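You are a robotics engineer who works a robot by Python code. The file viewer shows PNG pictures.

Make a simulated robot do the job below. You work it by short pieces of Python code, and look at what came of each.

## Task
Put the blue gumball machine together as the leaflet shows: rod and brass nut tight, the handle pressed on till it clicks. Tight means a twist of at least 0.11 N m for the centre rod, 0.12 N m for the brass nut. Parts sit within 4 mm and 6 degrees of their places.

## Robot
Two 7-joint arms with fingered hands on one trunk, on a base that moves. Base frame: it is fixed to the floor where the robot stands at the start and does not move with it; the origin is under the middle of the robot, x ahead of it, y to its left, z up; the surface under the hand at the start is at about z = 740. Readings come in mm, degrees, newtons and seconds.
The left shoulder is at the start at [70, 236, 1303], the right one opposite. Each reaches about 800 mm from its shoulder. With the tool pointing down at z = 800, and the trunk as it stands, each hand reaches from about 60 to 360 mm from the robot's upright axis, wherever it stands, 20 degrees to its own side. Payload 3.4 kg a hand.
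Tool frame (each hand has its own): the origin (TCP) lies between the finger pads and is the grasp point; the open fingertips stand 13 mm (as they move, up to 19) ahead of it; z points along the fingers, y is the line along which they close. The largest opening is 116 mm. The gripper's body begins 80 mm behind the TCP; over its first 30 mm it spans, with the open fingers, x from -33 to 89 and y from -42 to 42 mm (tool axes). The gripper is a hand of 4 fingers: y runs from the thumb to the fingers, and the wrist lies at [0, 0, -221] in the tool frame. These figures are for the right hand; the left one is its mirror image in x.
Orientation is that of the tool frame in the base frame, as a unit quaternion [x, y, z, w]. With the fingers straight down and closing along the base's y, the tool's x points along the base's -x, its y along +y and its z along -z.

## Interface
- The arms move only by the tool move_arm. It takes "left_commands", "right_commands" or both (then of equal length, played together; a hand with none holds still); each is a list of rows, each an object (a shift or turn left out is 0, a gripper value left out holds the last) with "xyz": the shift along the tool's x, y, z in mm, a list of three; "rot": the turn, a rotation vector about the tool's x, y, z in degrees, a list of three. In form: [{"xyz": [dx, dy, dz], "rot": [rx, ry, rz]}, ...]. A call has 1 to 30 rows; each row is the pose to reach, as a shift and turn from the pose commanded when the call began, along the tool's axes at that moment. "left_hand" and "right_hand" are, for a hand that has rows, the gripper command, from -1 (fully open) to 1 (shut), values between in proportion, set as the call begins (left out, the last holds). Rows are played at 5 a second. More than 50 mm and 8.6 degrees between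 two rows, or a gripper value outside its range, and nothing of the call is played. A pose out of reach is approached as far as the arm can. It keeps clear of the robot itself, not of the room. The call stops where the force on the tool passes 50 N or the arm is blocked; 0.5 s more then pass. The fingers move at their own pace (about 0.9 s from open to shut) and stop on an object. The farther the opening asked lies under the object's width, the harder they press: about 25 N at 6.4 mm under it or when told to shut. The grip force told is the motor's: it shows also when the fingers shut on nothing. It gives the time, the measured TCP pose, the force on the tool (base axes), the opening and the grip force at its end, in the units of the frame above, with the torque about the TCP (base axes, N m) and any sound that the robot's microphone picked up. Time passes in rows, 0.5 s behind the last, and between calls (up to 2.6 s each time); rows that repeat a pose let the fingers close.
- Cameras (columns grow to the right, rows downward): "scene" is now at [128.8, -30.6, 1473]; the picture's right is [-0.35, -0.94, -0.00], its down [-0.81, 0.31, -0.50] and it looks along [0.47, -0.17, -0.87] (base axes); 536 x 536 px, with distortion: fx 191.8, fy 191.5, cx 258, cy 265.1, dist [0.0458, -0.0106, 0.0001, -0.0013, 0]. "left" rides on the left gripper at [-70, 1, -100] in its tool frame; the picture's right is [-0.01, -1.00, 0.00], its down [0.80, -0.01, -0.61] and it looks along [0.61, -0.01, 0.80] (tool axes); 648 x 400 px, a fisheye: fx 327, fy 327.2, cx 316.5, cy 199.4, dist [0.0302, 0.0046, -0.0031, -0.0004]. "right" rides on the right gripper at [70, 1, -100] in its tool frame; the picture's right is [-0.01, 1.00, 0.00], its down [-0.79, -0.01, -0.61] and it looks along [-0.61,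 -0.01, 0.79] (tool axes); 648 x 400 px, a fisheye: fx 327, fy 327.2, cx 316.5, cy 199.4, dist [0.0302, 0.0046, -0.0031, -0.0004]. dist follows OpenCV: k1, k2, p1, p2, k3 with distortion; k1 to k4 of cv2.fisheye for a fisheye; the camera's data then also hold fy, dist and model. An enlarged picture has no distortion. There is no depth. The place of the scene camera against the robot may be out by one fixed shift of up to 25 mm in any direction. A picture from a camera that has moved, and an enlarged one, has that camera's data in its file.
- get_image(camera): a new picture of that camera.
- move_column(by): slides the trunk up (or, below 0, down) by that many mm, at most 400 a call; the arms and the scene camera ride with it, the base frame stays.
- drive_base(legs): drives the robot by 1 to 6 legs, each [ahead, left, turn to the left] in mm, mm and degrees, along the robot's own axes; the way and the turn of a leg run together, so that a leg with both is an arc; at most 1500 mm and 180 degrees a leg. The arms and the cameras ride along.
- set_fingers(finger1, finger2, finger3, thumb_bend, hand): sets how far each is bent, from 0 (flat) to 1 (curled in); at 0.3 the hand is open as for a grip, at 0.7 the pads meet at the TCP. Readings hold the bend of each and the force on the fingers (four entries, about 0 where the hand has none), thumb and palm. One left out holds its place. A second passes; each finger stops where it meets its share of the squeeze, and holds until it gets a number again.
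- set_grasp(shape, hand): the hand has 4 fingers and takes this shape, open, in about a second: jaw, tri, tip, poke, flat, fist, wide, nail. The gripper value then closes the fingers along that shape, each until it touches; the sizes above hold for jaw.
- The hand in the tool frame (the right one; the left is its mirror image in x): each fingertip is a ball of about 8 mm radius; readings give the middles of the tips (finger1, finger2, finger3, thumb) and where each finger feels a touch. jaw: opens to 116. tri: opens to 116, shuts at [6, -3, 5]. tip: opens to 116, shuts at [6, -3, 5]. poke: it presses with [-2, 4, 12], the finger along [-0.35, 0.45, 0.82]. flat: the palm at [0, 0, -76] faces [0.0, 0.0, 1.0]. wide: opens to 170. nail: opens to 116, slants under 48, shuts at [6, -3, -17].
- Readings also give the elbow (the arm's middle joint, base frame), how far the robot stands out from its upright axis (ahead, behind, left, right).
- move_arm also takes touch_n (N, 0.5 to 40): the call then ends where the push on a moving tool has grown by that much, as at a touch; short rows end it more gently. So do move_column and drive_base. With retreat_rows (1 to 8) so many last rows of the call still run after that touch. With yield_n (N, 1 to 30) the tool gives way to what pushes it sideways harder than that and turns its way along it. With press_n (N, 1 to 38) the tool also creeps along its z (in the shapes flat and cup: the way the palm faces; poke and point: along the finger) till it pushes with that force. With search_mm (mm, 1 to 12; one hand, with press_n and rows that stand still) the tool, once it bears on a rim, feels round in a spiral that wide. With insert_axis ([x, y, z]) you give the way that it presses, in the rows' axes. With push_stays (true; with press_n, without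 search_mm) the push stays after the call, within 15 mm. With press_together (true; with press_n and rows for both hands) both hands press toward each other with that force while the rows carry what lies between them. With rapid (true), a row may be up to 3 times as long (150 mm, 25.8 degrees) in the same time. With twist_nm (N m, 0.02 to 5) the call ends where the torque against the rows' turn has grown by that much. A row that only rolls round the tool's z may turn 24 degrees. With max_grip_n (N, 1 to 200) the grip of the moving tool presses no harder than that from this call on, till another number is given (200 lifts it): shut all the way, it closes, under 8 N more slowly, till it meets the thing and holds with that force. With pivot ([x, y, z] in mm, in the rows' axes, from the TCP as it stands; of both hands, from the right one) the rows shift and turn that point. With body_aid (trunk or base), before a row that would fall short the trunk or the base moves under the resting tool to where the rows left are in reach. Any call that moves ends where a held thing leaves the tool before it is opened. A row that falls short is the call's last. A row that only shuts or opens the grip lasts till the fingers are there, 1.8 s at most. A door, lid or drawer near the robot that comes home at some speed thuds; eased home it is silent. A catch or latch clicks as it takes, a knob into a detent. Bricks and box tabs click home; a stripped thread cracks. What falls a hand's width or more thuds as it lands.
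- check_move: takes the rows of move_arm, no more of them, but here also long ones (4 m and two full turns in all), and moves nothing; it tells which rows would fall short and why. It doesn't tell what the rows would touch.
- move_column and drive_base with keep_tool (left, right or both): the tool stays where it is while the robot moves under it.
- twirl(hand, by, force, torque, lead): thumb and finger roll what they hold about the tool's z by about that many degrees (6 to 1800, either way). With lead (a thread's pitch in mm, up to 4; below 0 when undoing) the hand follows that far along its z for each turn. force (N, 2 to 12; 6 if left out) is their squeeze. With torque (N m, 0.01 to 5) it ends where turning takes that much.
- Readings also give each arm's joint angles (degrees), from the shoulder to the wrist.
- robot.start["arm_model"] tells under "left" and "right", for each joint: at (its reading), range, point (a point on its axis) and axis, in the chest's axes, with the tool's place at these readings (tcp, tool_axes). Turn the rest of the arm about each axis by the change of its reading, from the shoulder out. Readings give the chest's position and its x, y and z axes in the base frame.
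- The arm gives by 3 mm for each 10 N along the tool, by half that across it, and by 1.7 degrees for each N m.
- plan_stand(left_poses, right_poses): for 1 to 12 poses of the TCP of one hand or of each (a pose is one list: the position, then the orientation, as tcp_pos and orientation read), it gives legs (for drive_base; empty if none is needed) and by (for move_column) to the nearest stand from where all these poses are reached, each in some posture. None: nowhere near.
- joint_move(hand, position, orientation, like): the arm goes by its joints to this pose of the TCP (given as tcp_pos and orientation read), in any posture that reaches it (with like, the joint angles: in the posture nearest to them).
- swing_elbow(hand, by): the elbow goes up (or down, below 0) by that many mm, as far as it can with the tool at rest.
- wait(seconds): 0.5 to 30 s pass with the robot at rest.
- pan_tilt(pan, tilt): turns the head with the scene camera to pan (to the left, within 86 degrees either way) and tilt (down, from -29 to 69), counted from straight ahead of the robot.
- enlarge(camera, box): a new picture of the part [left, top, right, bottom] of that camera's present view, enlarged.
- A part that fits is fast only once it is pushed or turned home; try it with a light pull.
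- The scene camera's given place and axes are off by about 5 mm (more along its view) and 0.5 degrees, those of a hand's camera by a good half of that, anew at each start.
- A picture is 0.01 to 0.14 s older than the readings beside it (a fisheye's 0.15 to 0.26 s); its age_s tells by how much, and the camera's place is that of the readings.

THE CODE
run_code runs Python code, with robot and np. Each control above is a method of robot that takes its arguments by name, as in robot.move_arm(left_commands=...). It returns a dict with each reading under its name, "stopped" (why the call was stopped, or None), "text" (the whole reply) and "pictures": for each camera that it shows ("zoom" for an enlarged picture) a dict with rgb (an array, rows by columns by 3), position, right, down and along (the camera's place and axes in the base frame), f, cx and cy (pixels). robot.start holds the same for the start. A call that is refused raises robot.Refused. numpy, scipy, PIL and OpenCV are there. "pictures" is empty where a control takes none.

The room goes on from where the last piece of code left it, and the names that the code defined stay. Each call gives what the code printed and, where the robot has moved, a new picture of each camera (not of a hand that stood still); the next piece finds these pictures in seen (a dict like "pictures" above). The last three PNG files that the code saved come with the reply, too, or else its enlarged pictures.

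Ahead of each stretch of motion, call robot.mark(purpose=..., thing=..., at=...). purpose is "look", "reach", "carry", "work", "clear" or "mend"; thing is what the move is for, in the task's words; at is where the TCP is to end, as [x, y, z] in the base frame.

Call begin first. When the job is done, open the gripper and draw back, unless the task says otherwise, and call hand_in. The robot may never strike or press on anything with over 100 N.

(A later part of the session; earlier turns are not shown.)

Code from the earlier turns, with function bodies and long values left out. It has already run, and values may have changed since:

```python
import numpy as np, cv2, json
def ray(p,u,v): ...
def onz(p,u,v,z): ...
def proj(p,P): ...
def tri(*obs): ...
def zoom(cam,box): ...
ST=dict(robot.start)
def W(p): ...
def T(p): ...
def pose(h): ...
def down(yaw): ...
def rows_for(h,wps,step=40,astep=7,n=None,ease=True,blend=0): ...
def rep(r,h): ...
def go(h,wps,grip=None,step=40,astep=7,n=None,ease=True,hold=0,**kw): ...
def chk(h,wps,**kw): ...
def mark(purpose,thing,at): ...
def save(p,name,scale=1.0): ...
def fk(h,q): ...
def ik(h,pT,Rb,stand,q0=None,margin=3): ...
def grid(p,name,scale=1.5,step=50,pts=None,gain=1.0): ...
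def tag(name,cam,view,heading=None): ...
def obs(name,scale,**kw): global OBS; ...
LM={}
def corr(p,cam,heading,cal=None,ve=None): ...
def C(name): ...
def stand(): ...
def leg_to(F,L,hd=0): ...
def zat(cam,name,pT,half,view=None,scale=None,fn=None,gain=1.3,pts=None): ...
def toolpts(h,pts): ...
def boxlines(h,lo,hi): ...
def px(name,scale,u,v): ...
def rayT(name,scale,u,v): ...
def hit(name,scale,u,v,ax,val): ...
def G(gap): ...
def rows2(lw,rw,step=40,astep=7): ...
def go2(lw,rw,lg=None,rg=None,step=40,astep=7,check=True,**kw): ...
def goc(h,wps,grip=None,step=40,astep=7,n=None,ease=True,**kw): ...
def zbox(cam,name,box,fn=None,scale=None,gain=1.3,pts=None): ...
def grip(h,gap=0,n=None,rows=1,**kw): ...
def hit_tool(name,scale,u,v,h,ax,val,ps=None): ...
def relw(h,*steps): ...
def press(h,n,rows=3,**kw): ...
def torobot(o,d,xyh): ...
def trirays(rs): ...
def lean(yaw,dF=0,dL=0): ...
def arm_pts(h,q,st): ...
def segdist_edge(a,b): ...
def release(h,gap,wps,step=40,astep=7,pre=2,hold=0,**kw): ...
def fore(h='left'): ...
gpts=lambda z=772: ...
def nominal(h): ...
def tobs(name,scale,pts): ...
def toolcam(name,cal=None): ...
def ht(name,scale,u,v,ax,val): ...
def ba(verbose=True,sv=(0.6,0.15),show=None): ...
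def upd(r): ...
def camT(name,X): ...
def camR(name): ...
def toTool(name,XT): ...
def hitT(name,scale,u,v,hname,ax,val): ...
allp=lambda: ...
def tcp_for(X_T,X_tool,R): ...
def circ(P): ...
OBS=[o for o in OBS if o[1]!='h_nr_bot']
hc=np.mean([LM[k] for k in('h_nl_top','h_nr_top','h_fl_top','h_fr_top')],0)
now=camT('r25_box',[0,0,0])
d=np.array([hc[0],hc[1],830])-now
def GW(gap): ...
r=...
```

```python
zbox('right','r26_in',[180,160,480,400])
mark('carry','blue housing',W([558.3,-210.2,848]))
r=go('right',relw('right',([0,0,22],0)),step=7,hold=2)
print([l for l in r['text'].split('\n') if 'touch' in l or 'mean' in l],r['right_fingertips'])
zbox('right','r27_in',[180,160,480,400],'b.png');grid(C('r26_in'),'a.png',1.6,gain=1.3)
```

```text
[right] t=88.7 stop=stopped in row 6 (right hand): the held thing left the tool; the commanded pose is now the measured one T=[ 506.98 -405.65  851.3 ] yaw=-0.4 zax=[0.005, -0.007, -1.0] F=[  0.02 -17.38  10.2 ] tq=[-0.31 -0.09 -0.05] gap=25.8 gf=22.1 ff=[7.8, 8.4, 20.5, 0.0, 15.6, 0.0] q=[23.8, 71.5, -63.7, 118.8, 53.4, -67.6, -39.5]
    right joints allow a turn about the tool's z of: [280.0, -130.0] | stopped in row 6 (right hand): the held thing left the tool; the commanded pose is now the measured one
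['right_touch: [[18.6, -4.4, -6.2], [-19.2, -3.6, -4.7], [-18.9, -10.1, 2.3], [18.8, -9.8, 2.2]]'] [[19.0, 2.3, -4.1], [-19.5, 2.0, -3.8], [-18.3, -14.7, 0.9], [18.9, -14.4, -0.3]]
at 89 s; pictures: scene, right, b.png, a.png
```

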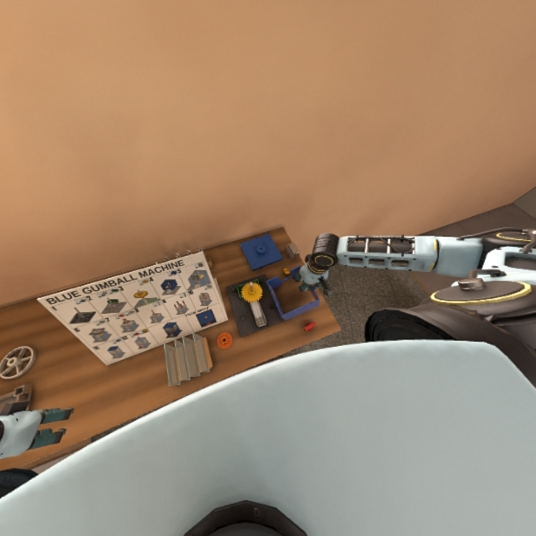

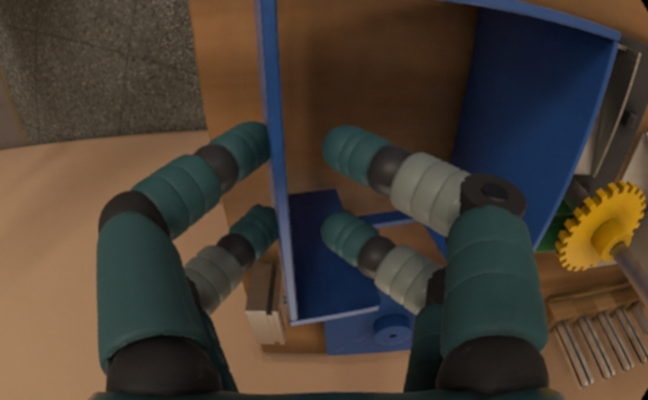

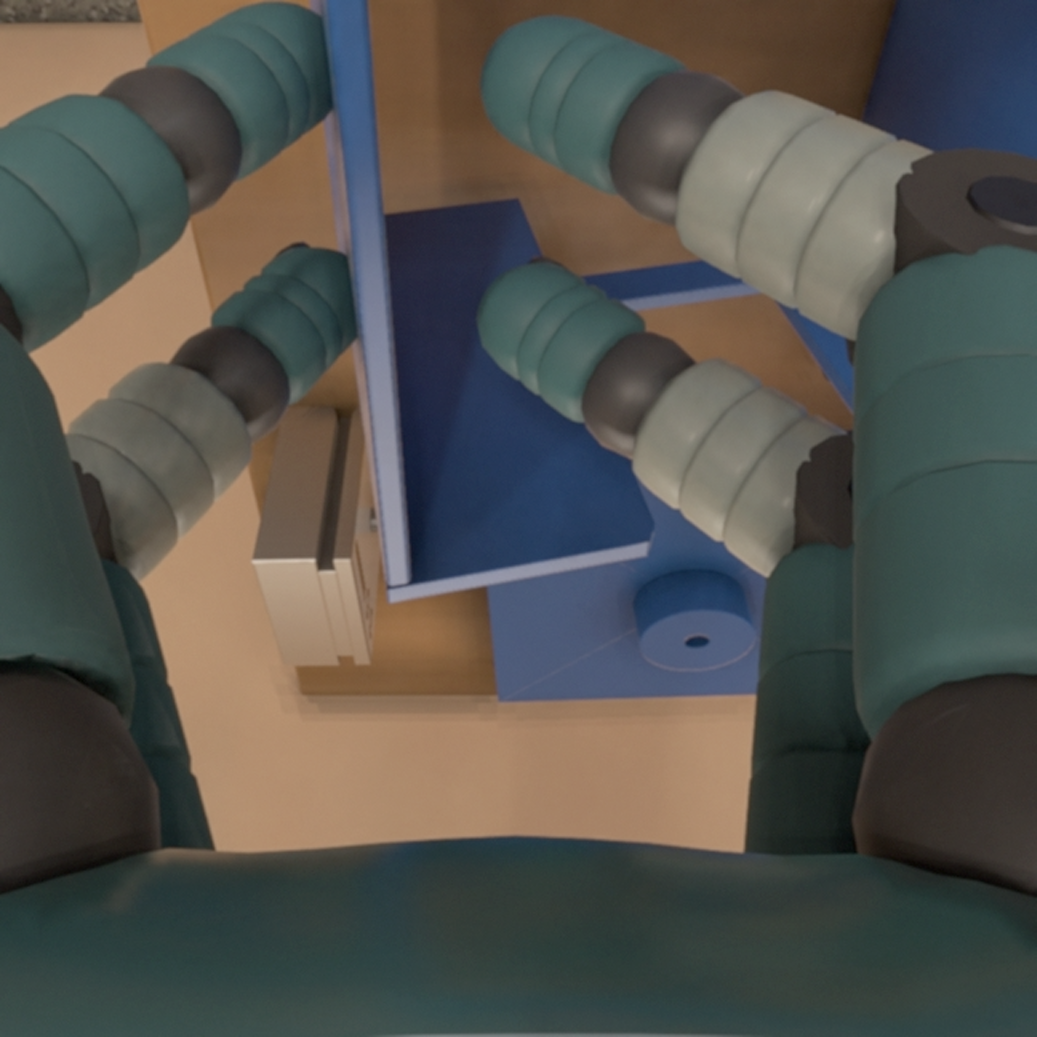

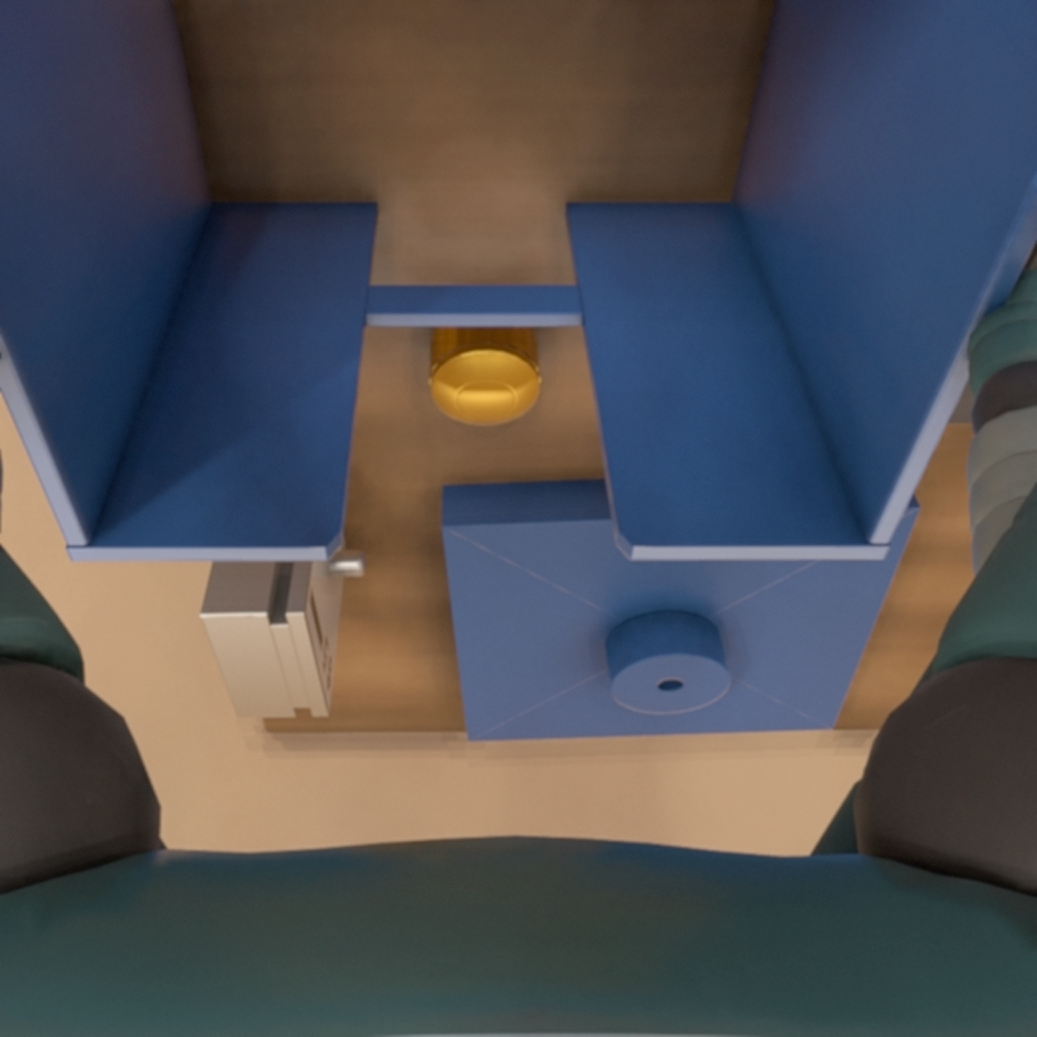

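```python
zat('scene','s27_box',[520,-310,800],48,fn='a.png',pts=allp())
zbox('right','r27_b',[420,0,648,300],'b.png',gain=1.5,pts=allp())
zat('left','l27_box',[510,-340,800],55,fn='c.png',gain=1.5);
```

```text
at 89 s; pictures: a.png, b.png, c.png
```

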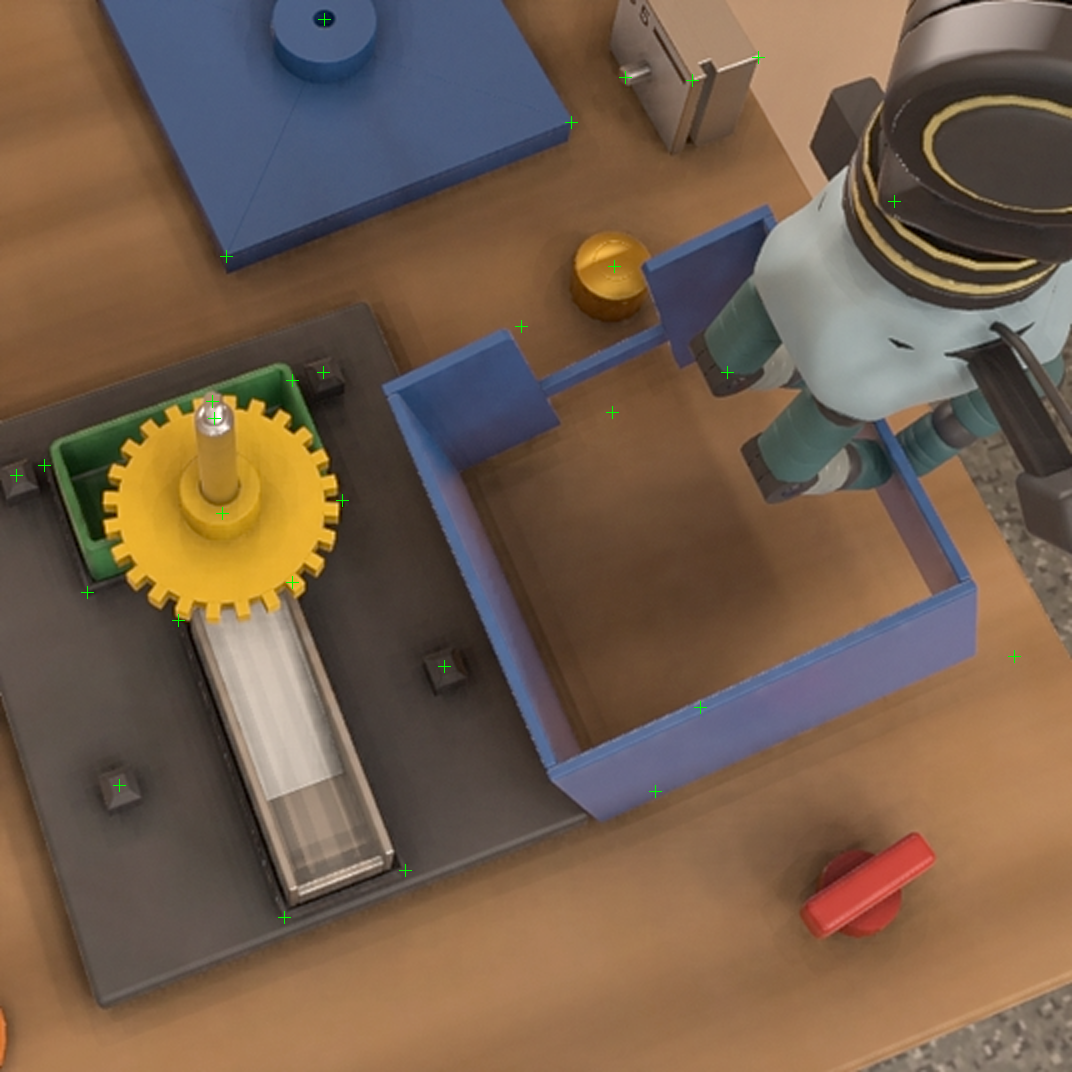

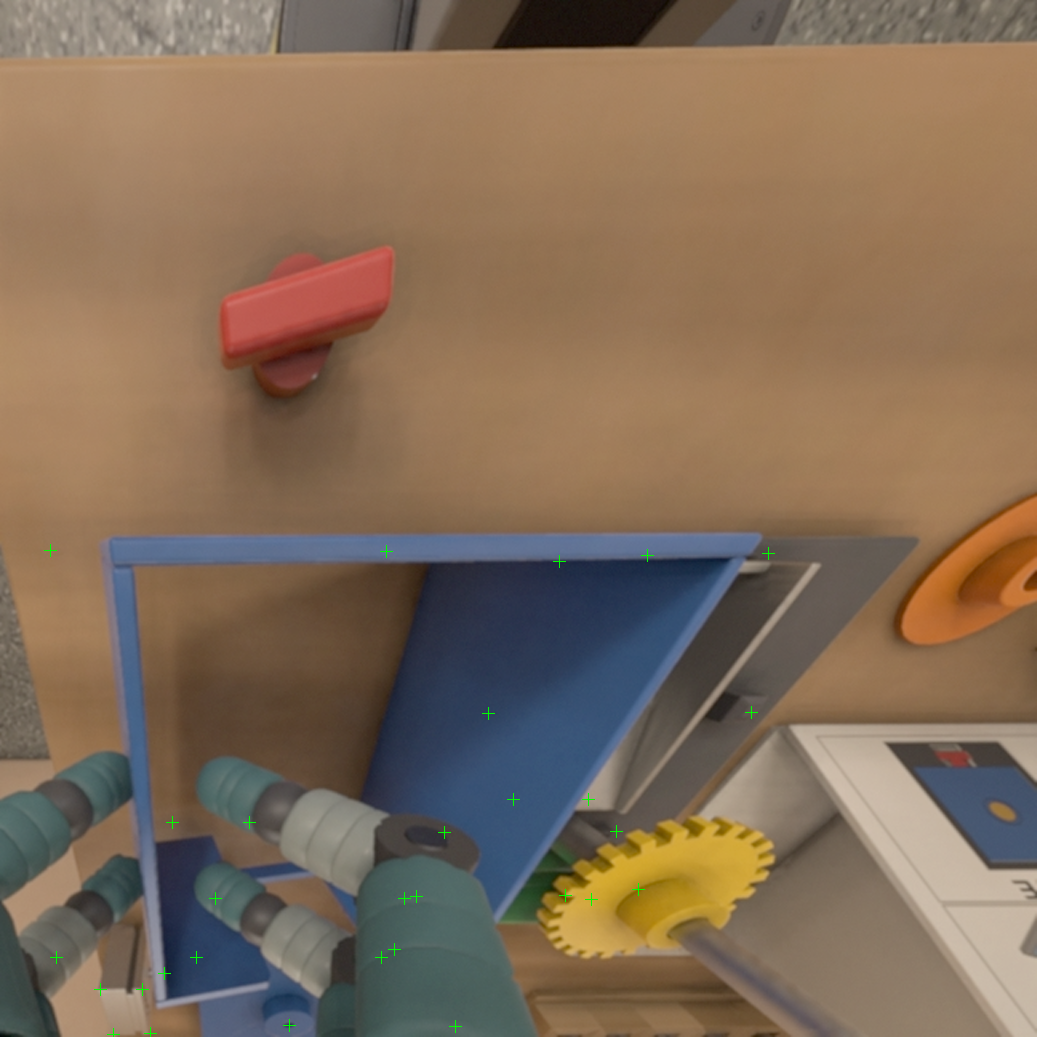

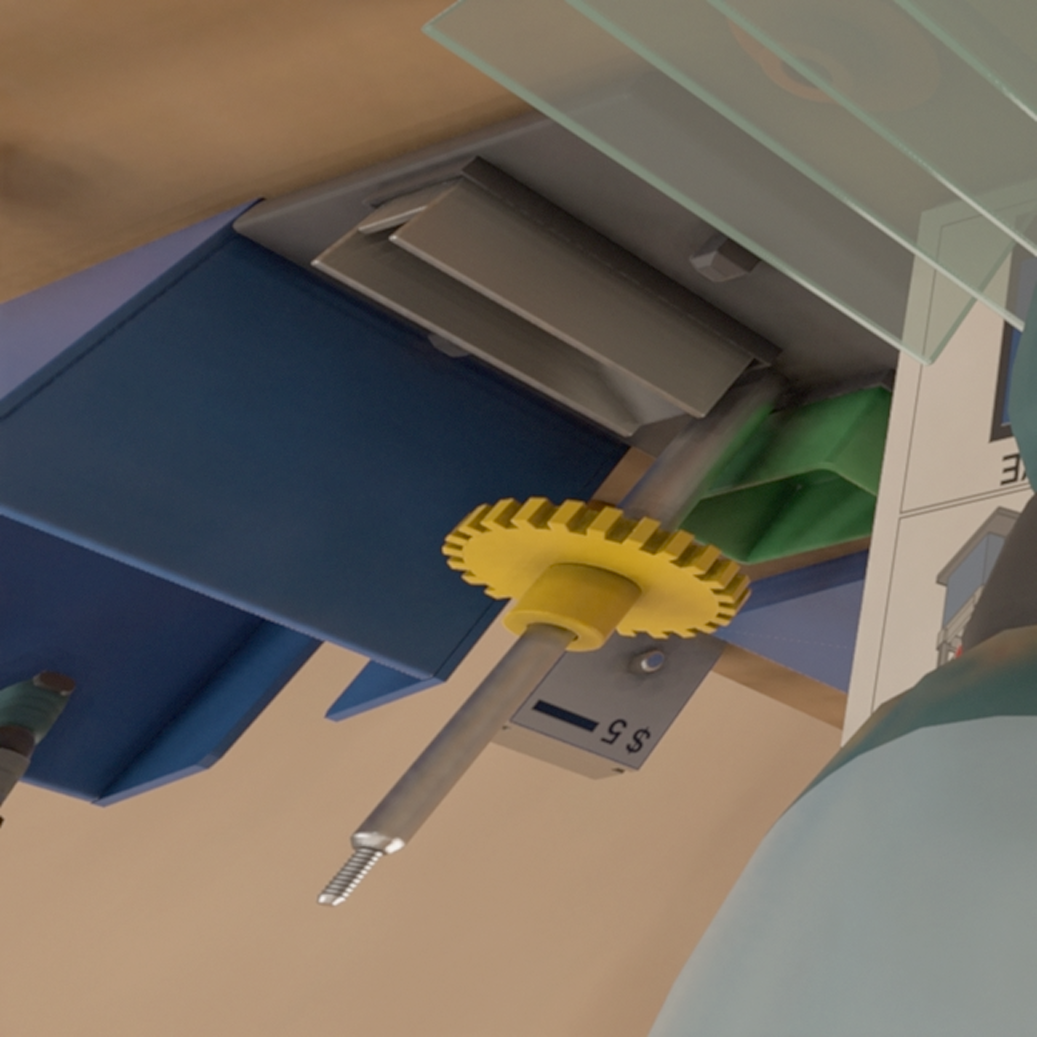

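```python
def triT(*ob):
    X,e=trirays([ray(C(n),*px('',s,*uv)) for n,s,uv in ob]);return T(X).round(1),e
print('fl',triT(('s27_box',2,(384,386)),('l27_box',1.6,(444,681))))
print('fr',triT(('s27_box',2,(767,206)),('l27_box',1.6,(103,805)),('r27_in',1.6,(389,602))))
print('nl',triT(('s27_box',2,(551,773)),('r27_b',1.6,(761,534))))
print('nr',triT(('s27_box',2,(976,586)),('r27_b',1.6,(103,541))))
print('nlb',triT(('s27_box',2,(601,820)),('l27_box',1.6,(264,199))))
print(toolpts('right',ST['right_fingertips']))
```

```text
fl (array([ 571.3, -272.8,  843.5]), [0.8, 0.8])
fr (array([ 577.8, -416.5,  862. ]), [4.8, 4.7, 3.3])
nl (array([ 437. , -275.1,  832.6]), [1.7, 1.7])
nr (array([ 438.3, -418.2,  855.6]), [4.0, 4.0])
nlb (array([ 437.8, -303.1,  739.6]), [0.8, 0.8])
[array([ 487.98, -403.19,  855.28]), array([ 526.48, -403.75,  855.19]), array([ 525.19, -420.47,  850.6 ]), array([ 487.99, -419.92,  851.6 ])]
at 89 s; pictures: none, as the robot has not moved
```

```python
mark('mend','blue housing',W([507,-440,833]))
rows=rows_for('right',relw('right',([0,-14,-4],0),([0,-34,-18],0)),step=4.5);rows+=[rows[-1]]*2
r=upd(robot.move_arm(right_commands=rows,right_hand=GW(18)));rep(r,'right');print(r['right_fingertips'])
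zat('scene','s28_box',[520,-330,800],50,fn='a.png',pts=allp());
```

```text
[right] t=91.6 stop=None T=[ 505.66 -431.17  830.3 ] yaw=0.1 zax=[-0.001, 0.004, -1.0] F=[-0.03 -3.23  0.4 ] tq=[ 0.01  0.03 -0.04] gap=14.2 gf=0.7 ff=[0.0, 0.1, 1.4, 0.0, 1.2, 0.0] q=[22.0, 73.3, -64.2, 113.8, 55.4, -61.5, -44.8]
    right joints allow a turn about the tool's z of: [280.0, -130.0]
[[19.2, 14.6, 3.2], [-18.5, 13.7, 4.4], [-19.4, -15.6, 5.0], [18.6, -15.0, 3.7]]
at 92 s; pictures: scene, right, a.png
```

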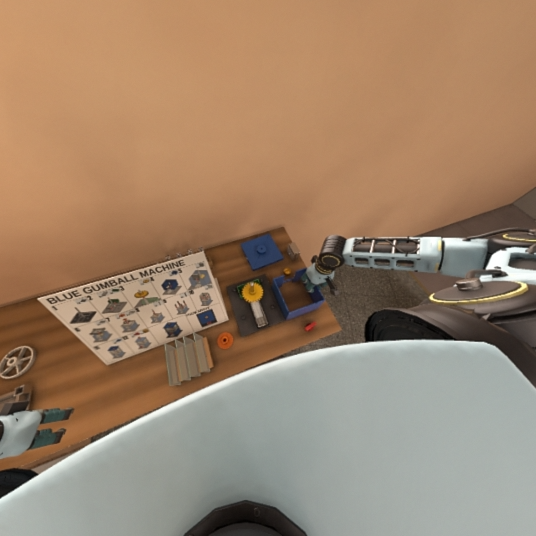

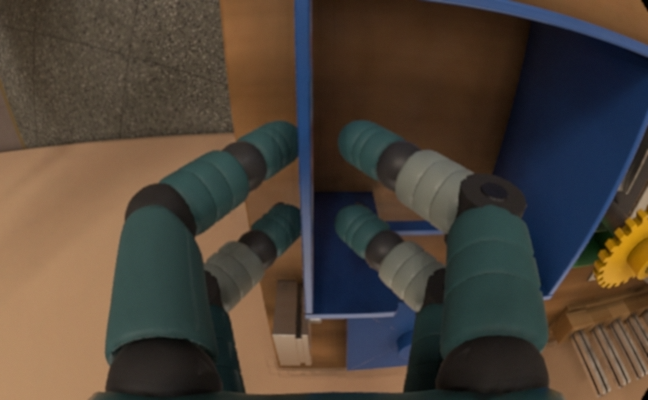

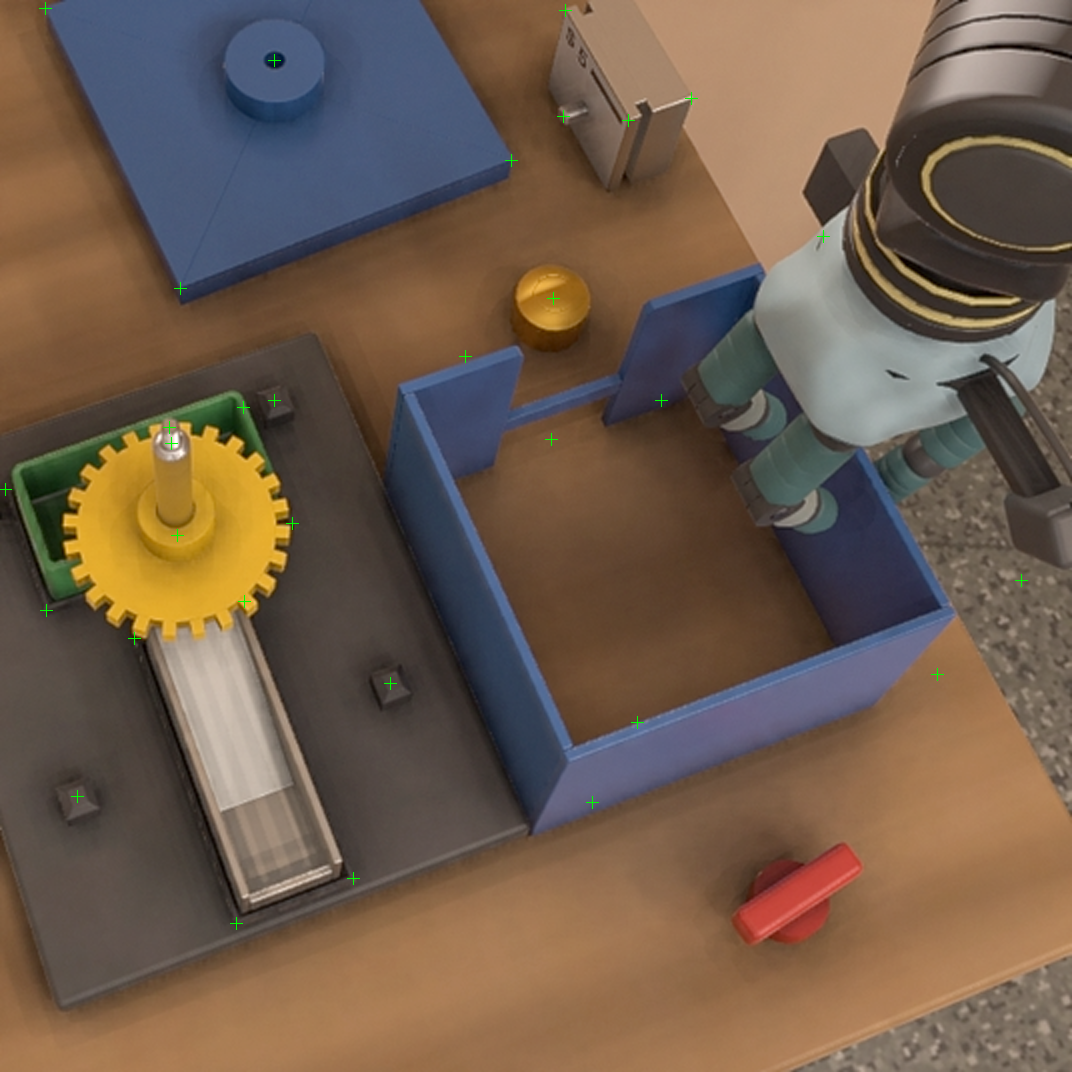

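```python
mark('mend','blue housing',W([508,-372,864]))
r=go('right',relw('right',([0,-7,1],0),([0,-8,12],0),([0,-6,32],0)),step=7);
zat('scene','s29_box',[520,-330,800],50,fn='a.png')
zbox('right','r29_box',[200,0,648,400],'b.png',gain=1.3)
```

```text
[right] t=92.7 stop=stopped in row 4 (right hand): the held thing left the tool; the commanded pose is now the measured one T=[ 506.74 -433.65  834.2 ] yaw=0.1 zax=[0.001, 0.006, -1.0] F=[-0.07  0.19  0.5 ] tq=[-0.01 -0.   -0.03] gap=18.5 gf=0.1 ff=[0.0, 0.1, 0.0, 0.0, 0.0, 0.0] q=[21.9, 74.3, -63.8, 114.1, 56.3, -61.1, -45.5]
    right joints allow a turn about the tool's z of: [220.0, -130.0] | stopped in row 4 (right hand): the held thing left the tool; the commanded pose is now the measured one
at 93 s; pictures: scene, right, a.png, b.png
```

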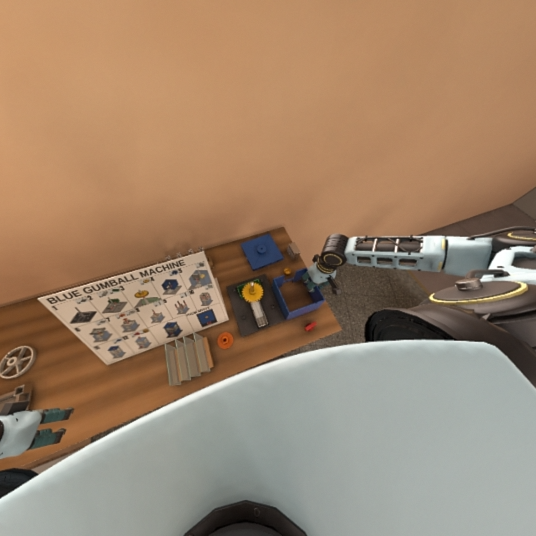

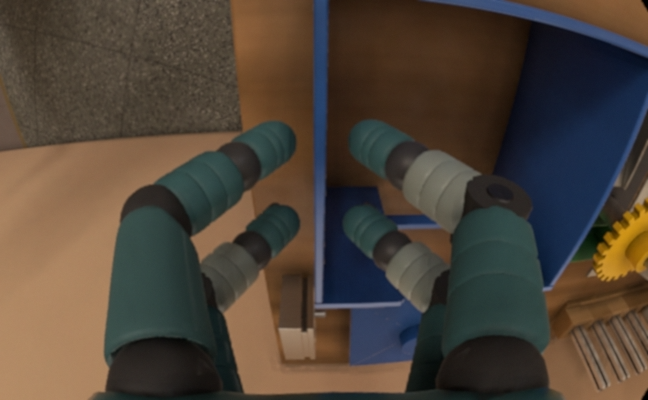

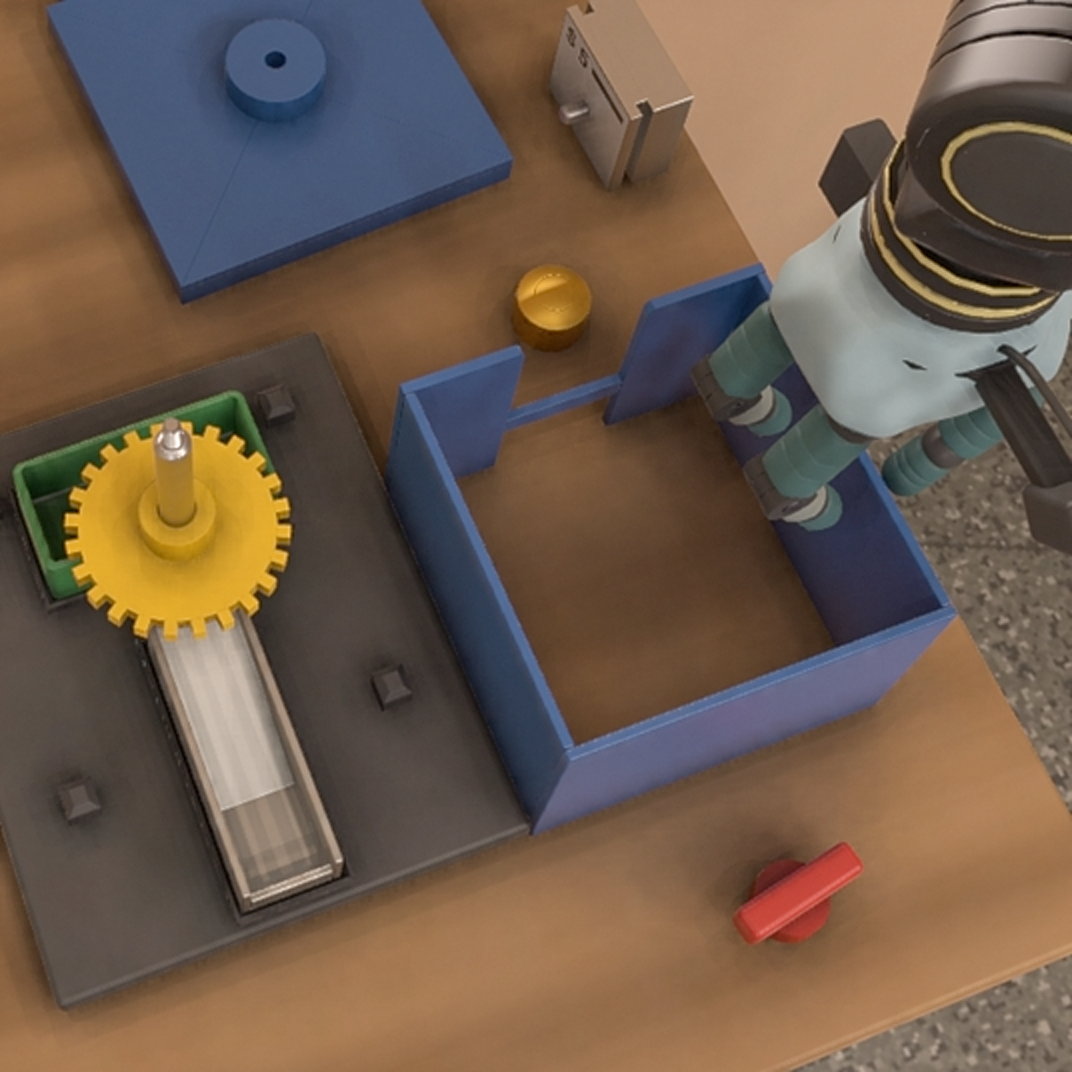

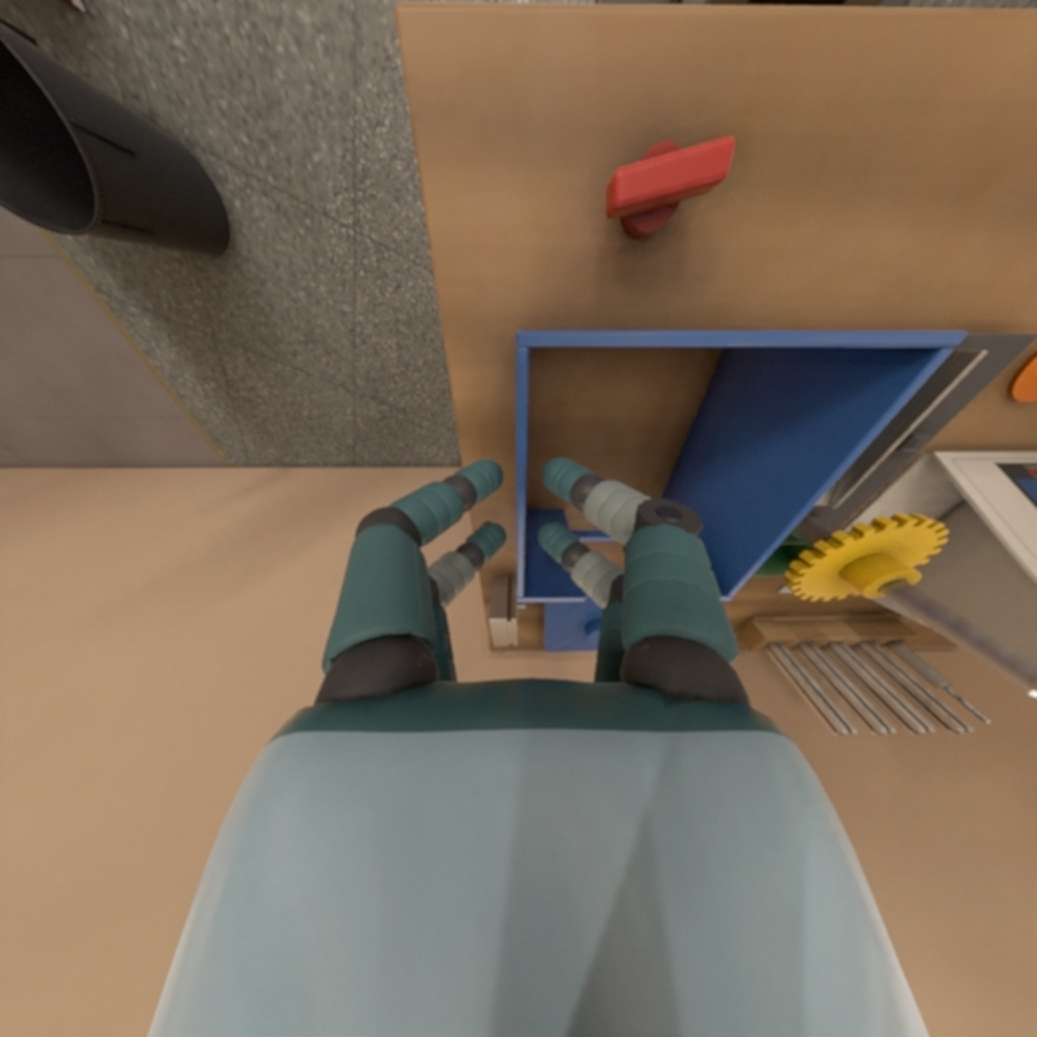

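```python
cs=[hit('s29_box',2,*uv,2,840.7) for uv in[(400,385),(762,264),(954,613),(569,757)]];print(np.round(cs,1));hc=np.mean(cs,0);print(hc)
mark('mend','blue housing',W([hc[0],hc[1],831]))
p=T(pose('right')[0])
r=goc('right',[(W(p+[0,0,26]),None),(W([hc[0],hc[1]-25,866]),down(0)),(W([hc[0],hc[1],856]),down(0)),(W([hc[0],hc[1],831]),down(0))],grip=GW(84),step=18,hold=1)
print(r['right_fingertips'])
```

```text
[[ 575.2 -298.4  840.7]
 [ 574.3 -437.9  840.7]
 [ 436.5 -436.2  840.7]
 [ 437.1 -298.6  840.7]]
[ 505.77 -367.76  840.7 ]
[right] t=94.9 stop=None T=[ 506.97 -366.8   831.4 ] yaw=0.1 zax=[0.001, 0.006, -1.0] F=[ 0.1  -1.36  0.1 ] tq=[-0.01  0.01  0.  ] gap=82.9 gf=0.1 ff=[0.1, 0.1, 0.1, 0.0, 0.1, 0.0] q=[22.8, 64.3, -64.8, 116.4, 48.8, -69.3, -36.7]
    right joints allow a turn about the tool's z of: [270.0, -140.0]
[[18.6, 49.8, 4.2], [-19.1, 50.3, 4.4], [-18.8, -50.2, 5.6], [17.8, -49.6, 5.0]]
at 95 s; pictures: scene, right
```

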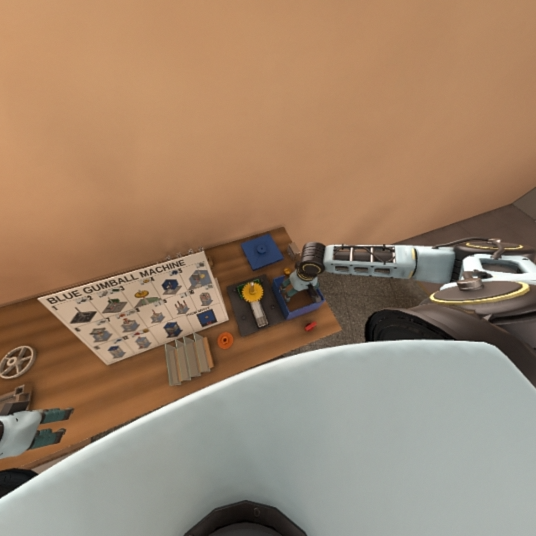

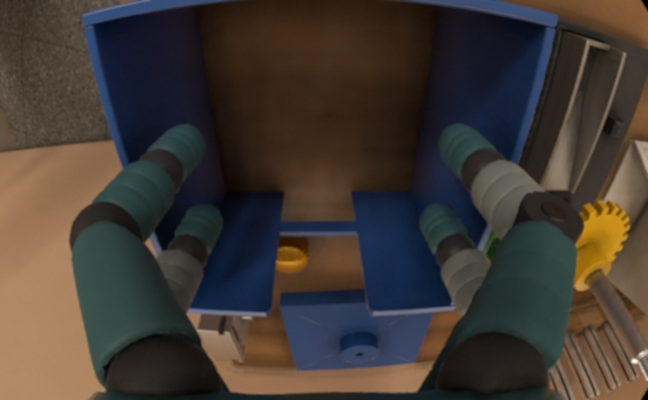

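```python
r=upd(robot.move_arm(right_commands=[{'xyz':[0,0,0]}]*2,right_hand=GW(110)));rep(r,'right');print(r['right_fingertips'],r.get('right_touch'))
```

```text
[right] t=96.4 stop=None T=[ 506.46 -367.42  831.  ] yaw=0.1 zax=[-0.001, 0.004, -1.0] F=[ 0.04 -2.02  2.3 ] tq=[ 0.17 -0.17  0.02] gap=112.0 gf=1.1 ff=[7.5, 8.6, 6.5, 0.1, 7.9, 0.0] q=[22.9, 64.3, -64.7, 116.5, 49.0, -69.6, -36.7]
    right joints allow a turn about the tool's z of: [270.0, -140.0]
[[19.7, 58.6, 6.6], [-18.9, 57.4, 7.3], [-19.0, -59.5, 5.8], [17.5, -58.3, 7.4]] [[18.0, 65.0, 7.2], [-19.1, 64.6, 7.1], [-17.5, -67.1, 6.4], [19.0, -66.9, 6.1]]
at 96 s; pictures: scene, right
```

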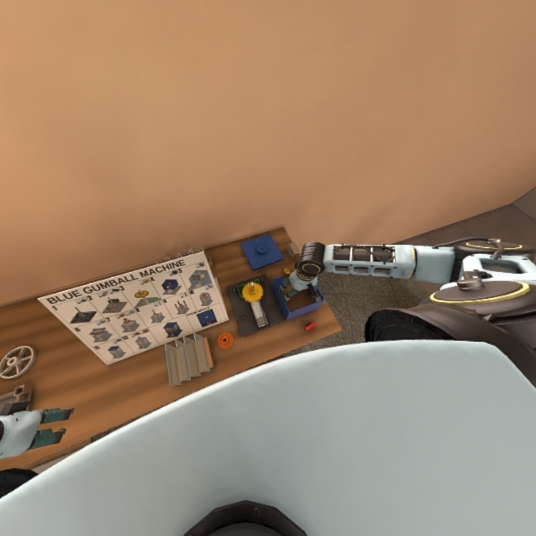

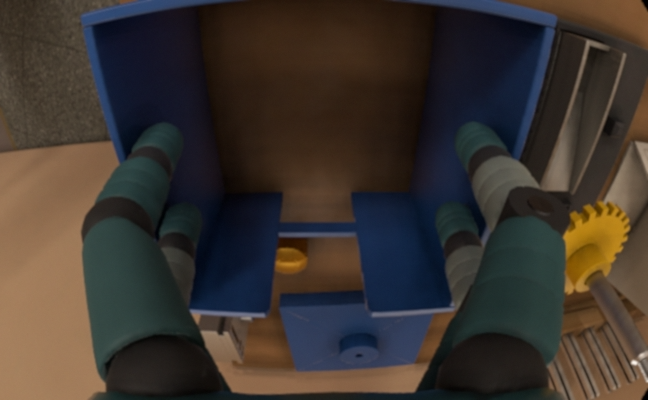

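```python
r=upd(robot.move_arm(right_commands=[{'xyz':[0,0,0]}]*2,right_hand=GW(117)));rep(r,'right')
zbox('right','r30_in',[180,160,480,400],'a.png')
mark('carry','blue housing',W([558.3,-210.2,844]))
r=go('right',relw('right',([0,-2,12],0)),step=4,hold=4)
print([l for l in r['text'].split('\n') if 'touch' in l or 'mean' in l],r['right_fingertips'])
zbox('right','r31_in',[180,160,480,400],'b.png')
```

```text
[right] t=98.1 stop=None T=[ 506.35 -367.15  831.4 ] yaw=-0.0 zax=[-0.003, 0.007, -1.0] F=[ 2.09 -0.69  4.6 ] tq=[ 0.07  0.22 -0.05] gap=115.8 gf=0.2 ff=[15.8, 12.5, 9.6, 0.1, 18.8, 0.0] q=[22.9, 64.4, -64.7, 116.5, 49.2, -69.6, -36.7]
    right joints allow a turn about the tool's z of: [270.0, -140.0]
[right] t=100.6 stop=None T=[ 506.46 -369.89  838.7 ] yaw=0.1 zax=[-0.002, -0.002, -1.0] F=[ 0.06  0.13 -4.5 ] tq=[ 0.04 -0.01 -0.01] gap=115.3 gf=0.1 ff=[21.2, 24.4, 16.8, 0.1, 28.9, 0.0] q=[23.3, 65.2, -64.2, 117.7, 49.7, -70.7, -36.5]
    right joints allow a turn about the tool's z of: [270.0, -140.0]
['left_mean force: [0.11, 0.03, -0.13]', 'right_mean force: [-0.18, 0.04, -4.91]', 'right_touch: [[19.2, 61.4, 8.0], [-18.4, 60.4, 10.9], [-18.1, -71.0, 8.5], [19.1, -71.2, 5.7]]'] [[18.8, 52.6, 7.6], [-19.3, 53.3, 10.2], [-19.1, -64.3, 6.6], [18.4, -63.6, 6.6]]
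at 101 s; pictures: scene, right, a.png, b.png
```

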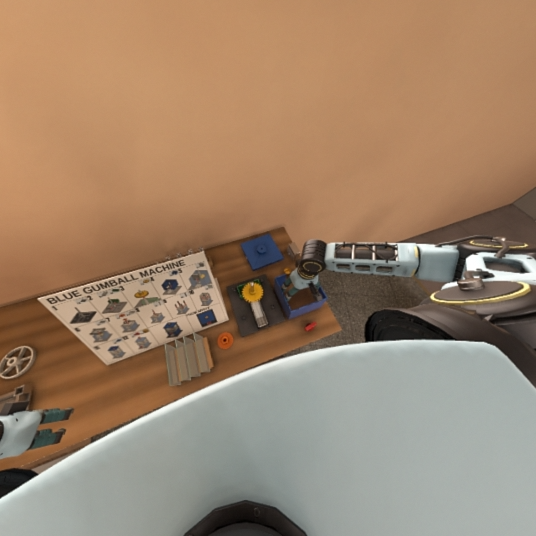

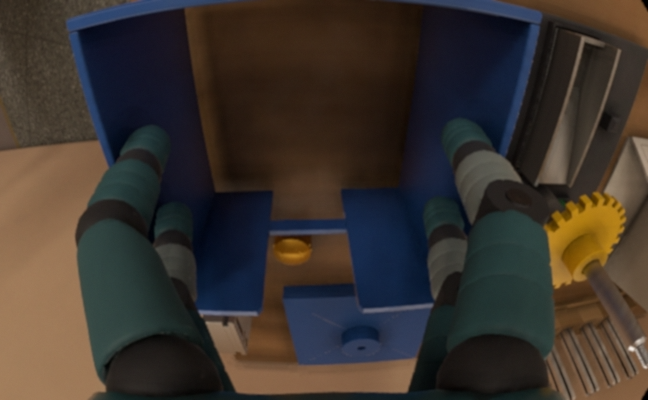

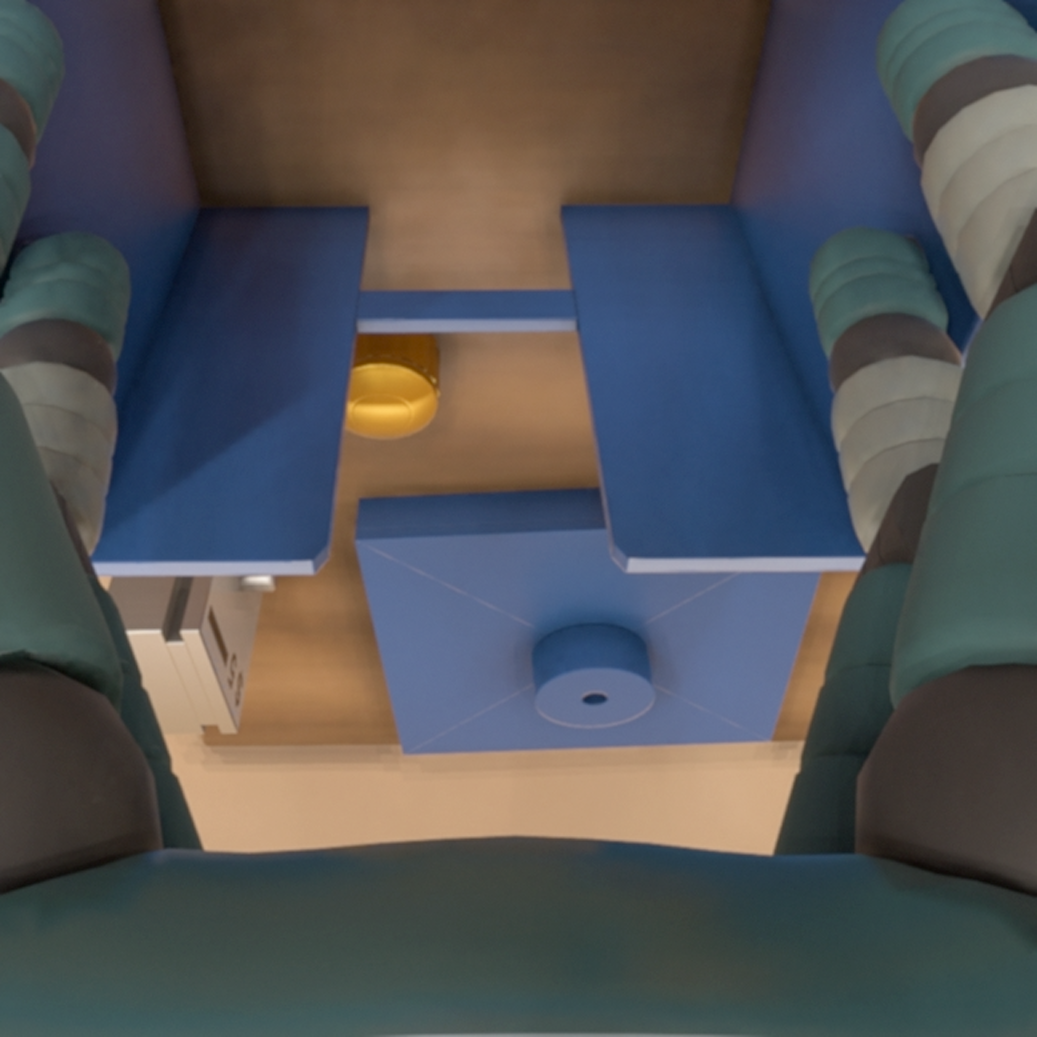

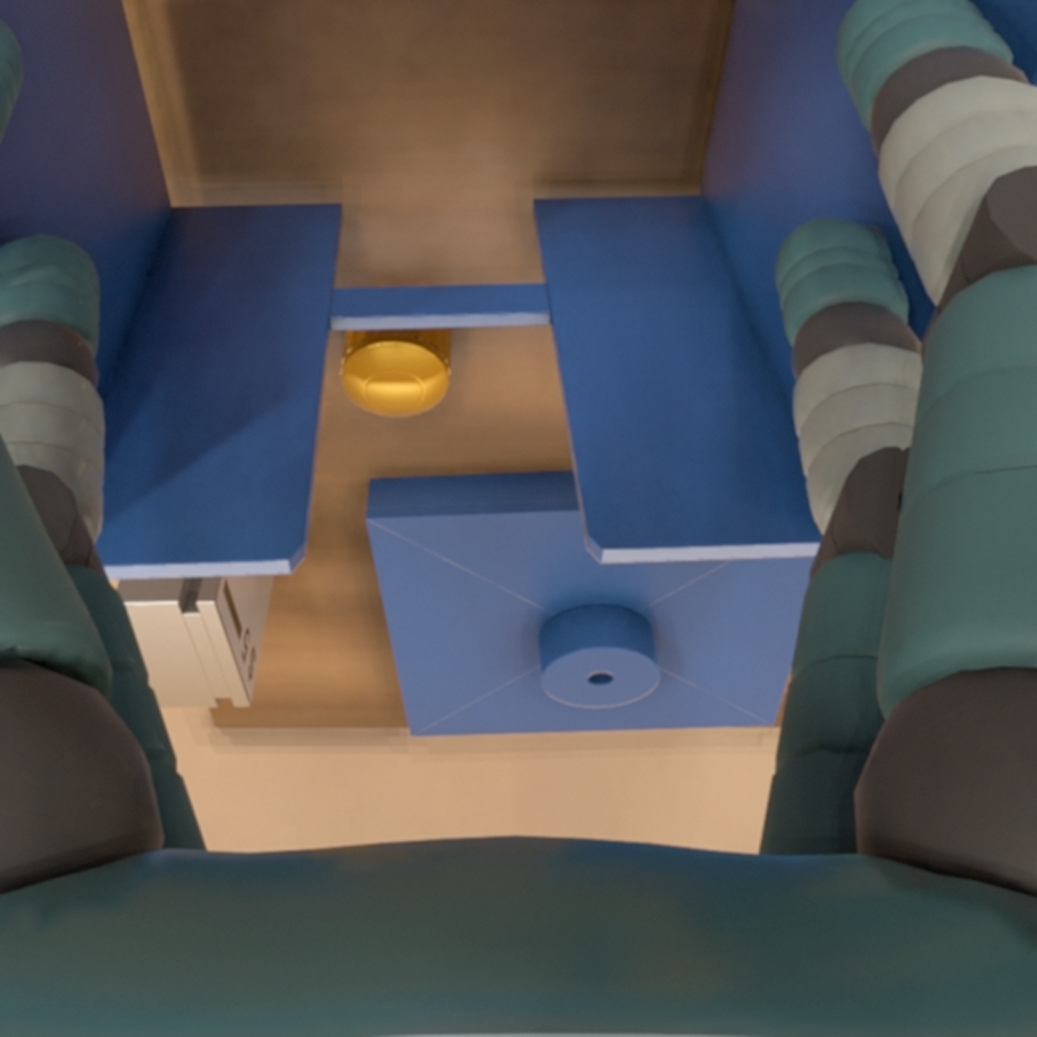

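```python
r=upd(robot.wait(seconds=1.2));rep(r,'right');print(r['right_fingertips'],r.get('right_touch'))
zbox('right','r32_in',[180,160,480,400],'b.png')
```

```text
[right] t=101.8 stop=None T=[ 506.42 -369.8   838.7 ] yaw=0.1 zax=[-0.002, -0.002, -1.0] F=[-0.18  0.47 -4.7 ] tq=[ 0.01 -0.03  0.02] gap=115.7 gf=0.2 ff=[28.1, 21.2, 22.9, 0.2, 26.5, 0.0] q=[23.3, 65.2, -64.2, 117.8, 49.7, -70.7, -36.5]
[[19.0, 53.9, 9.1], [-19.0, 54.0, 10.3], [-18.1, -63.4, 5.1], [19.3, -62.8, 5.5]] [[17.8, 62.1, 9.5], [-19.2, 62.2, 10.4], [-17.8, -69.4, 5.2], [19.0, -69.3, 5.7]]
at 102 s; pictures: scene, b.png
```

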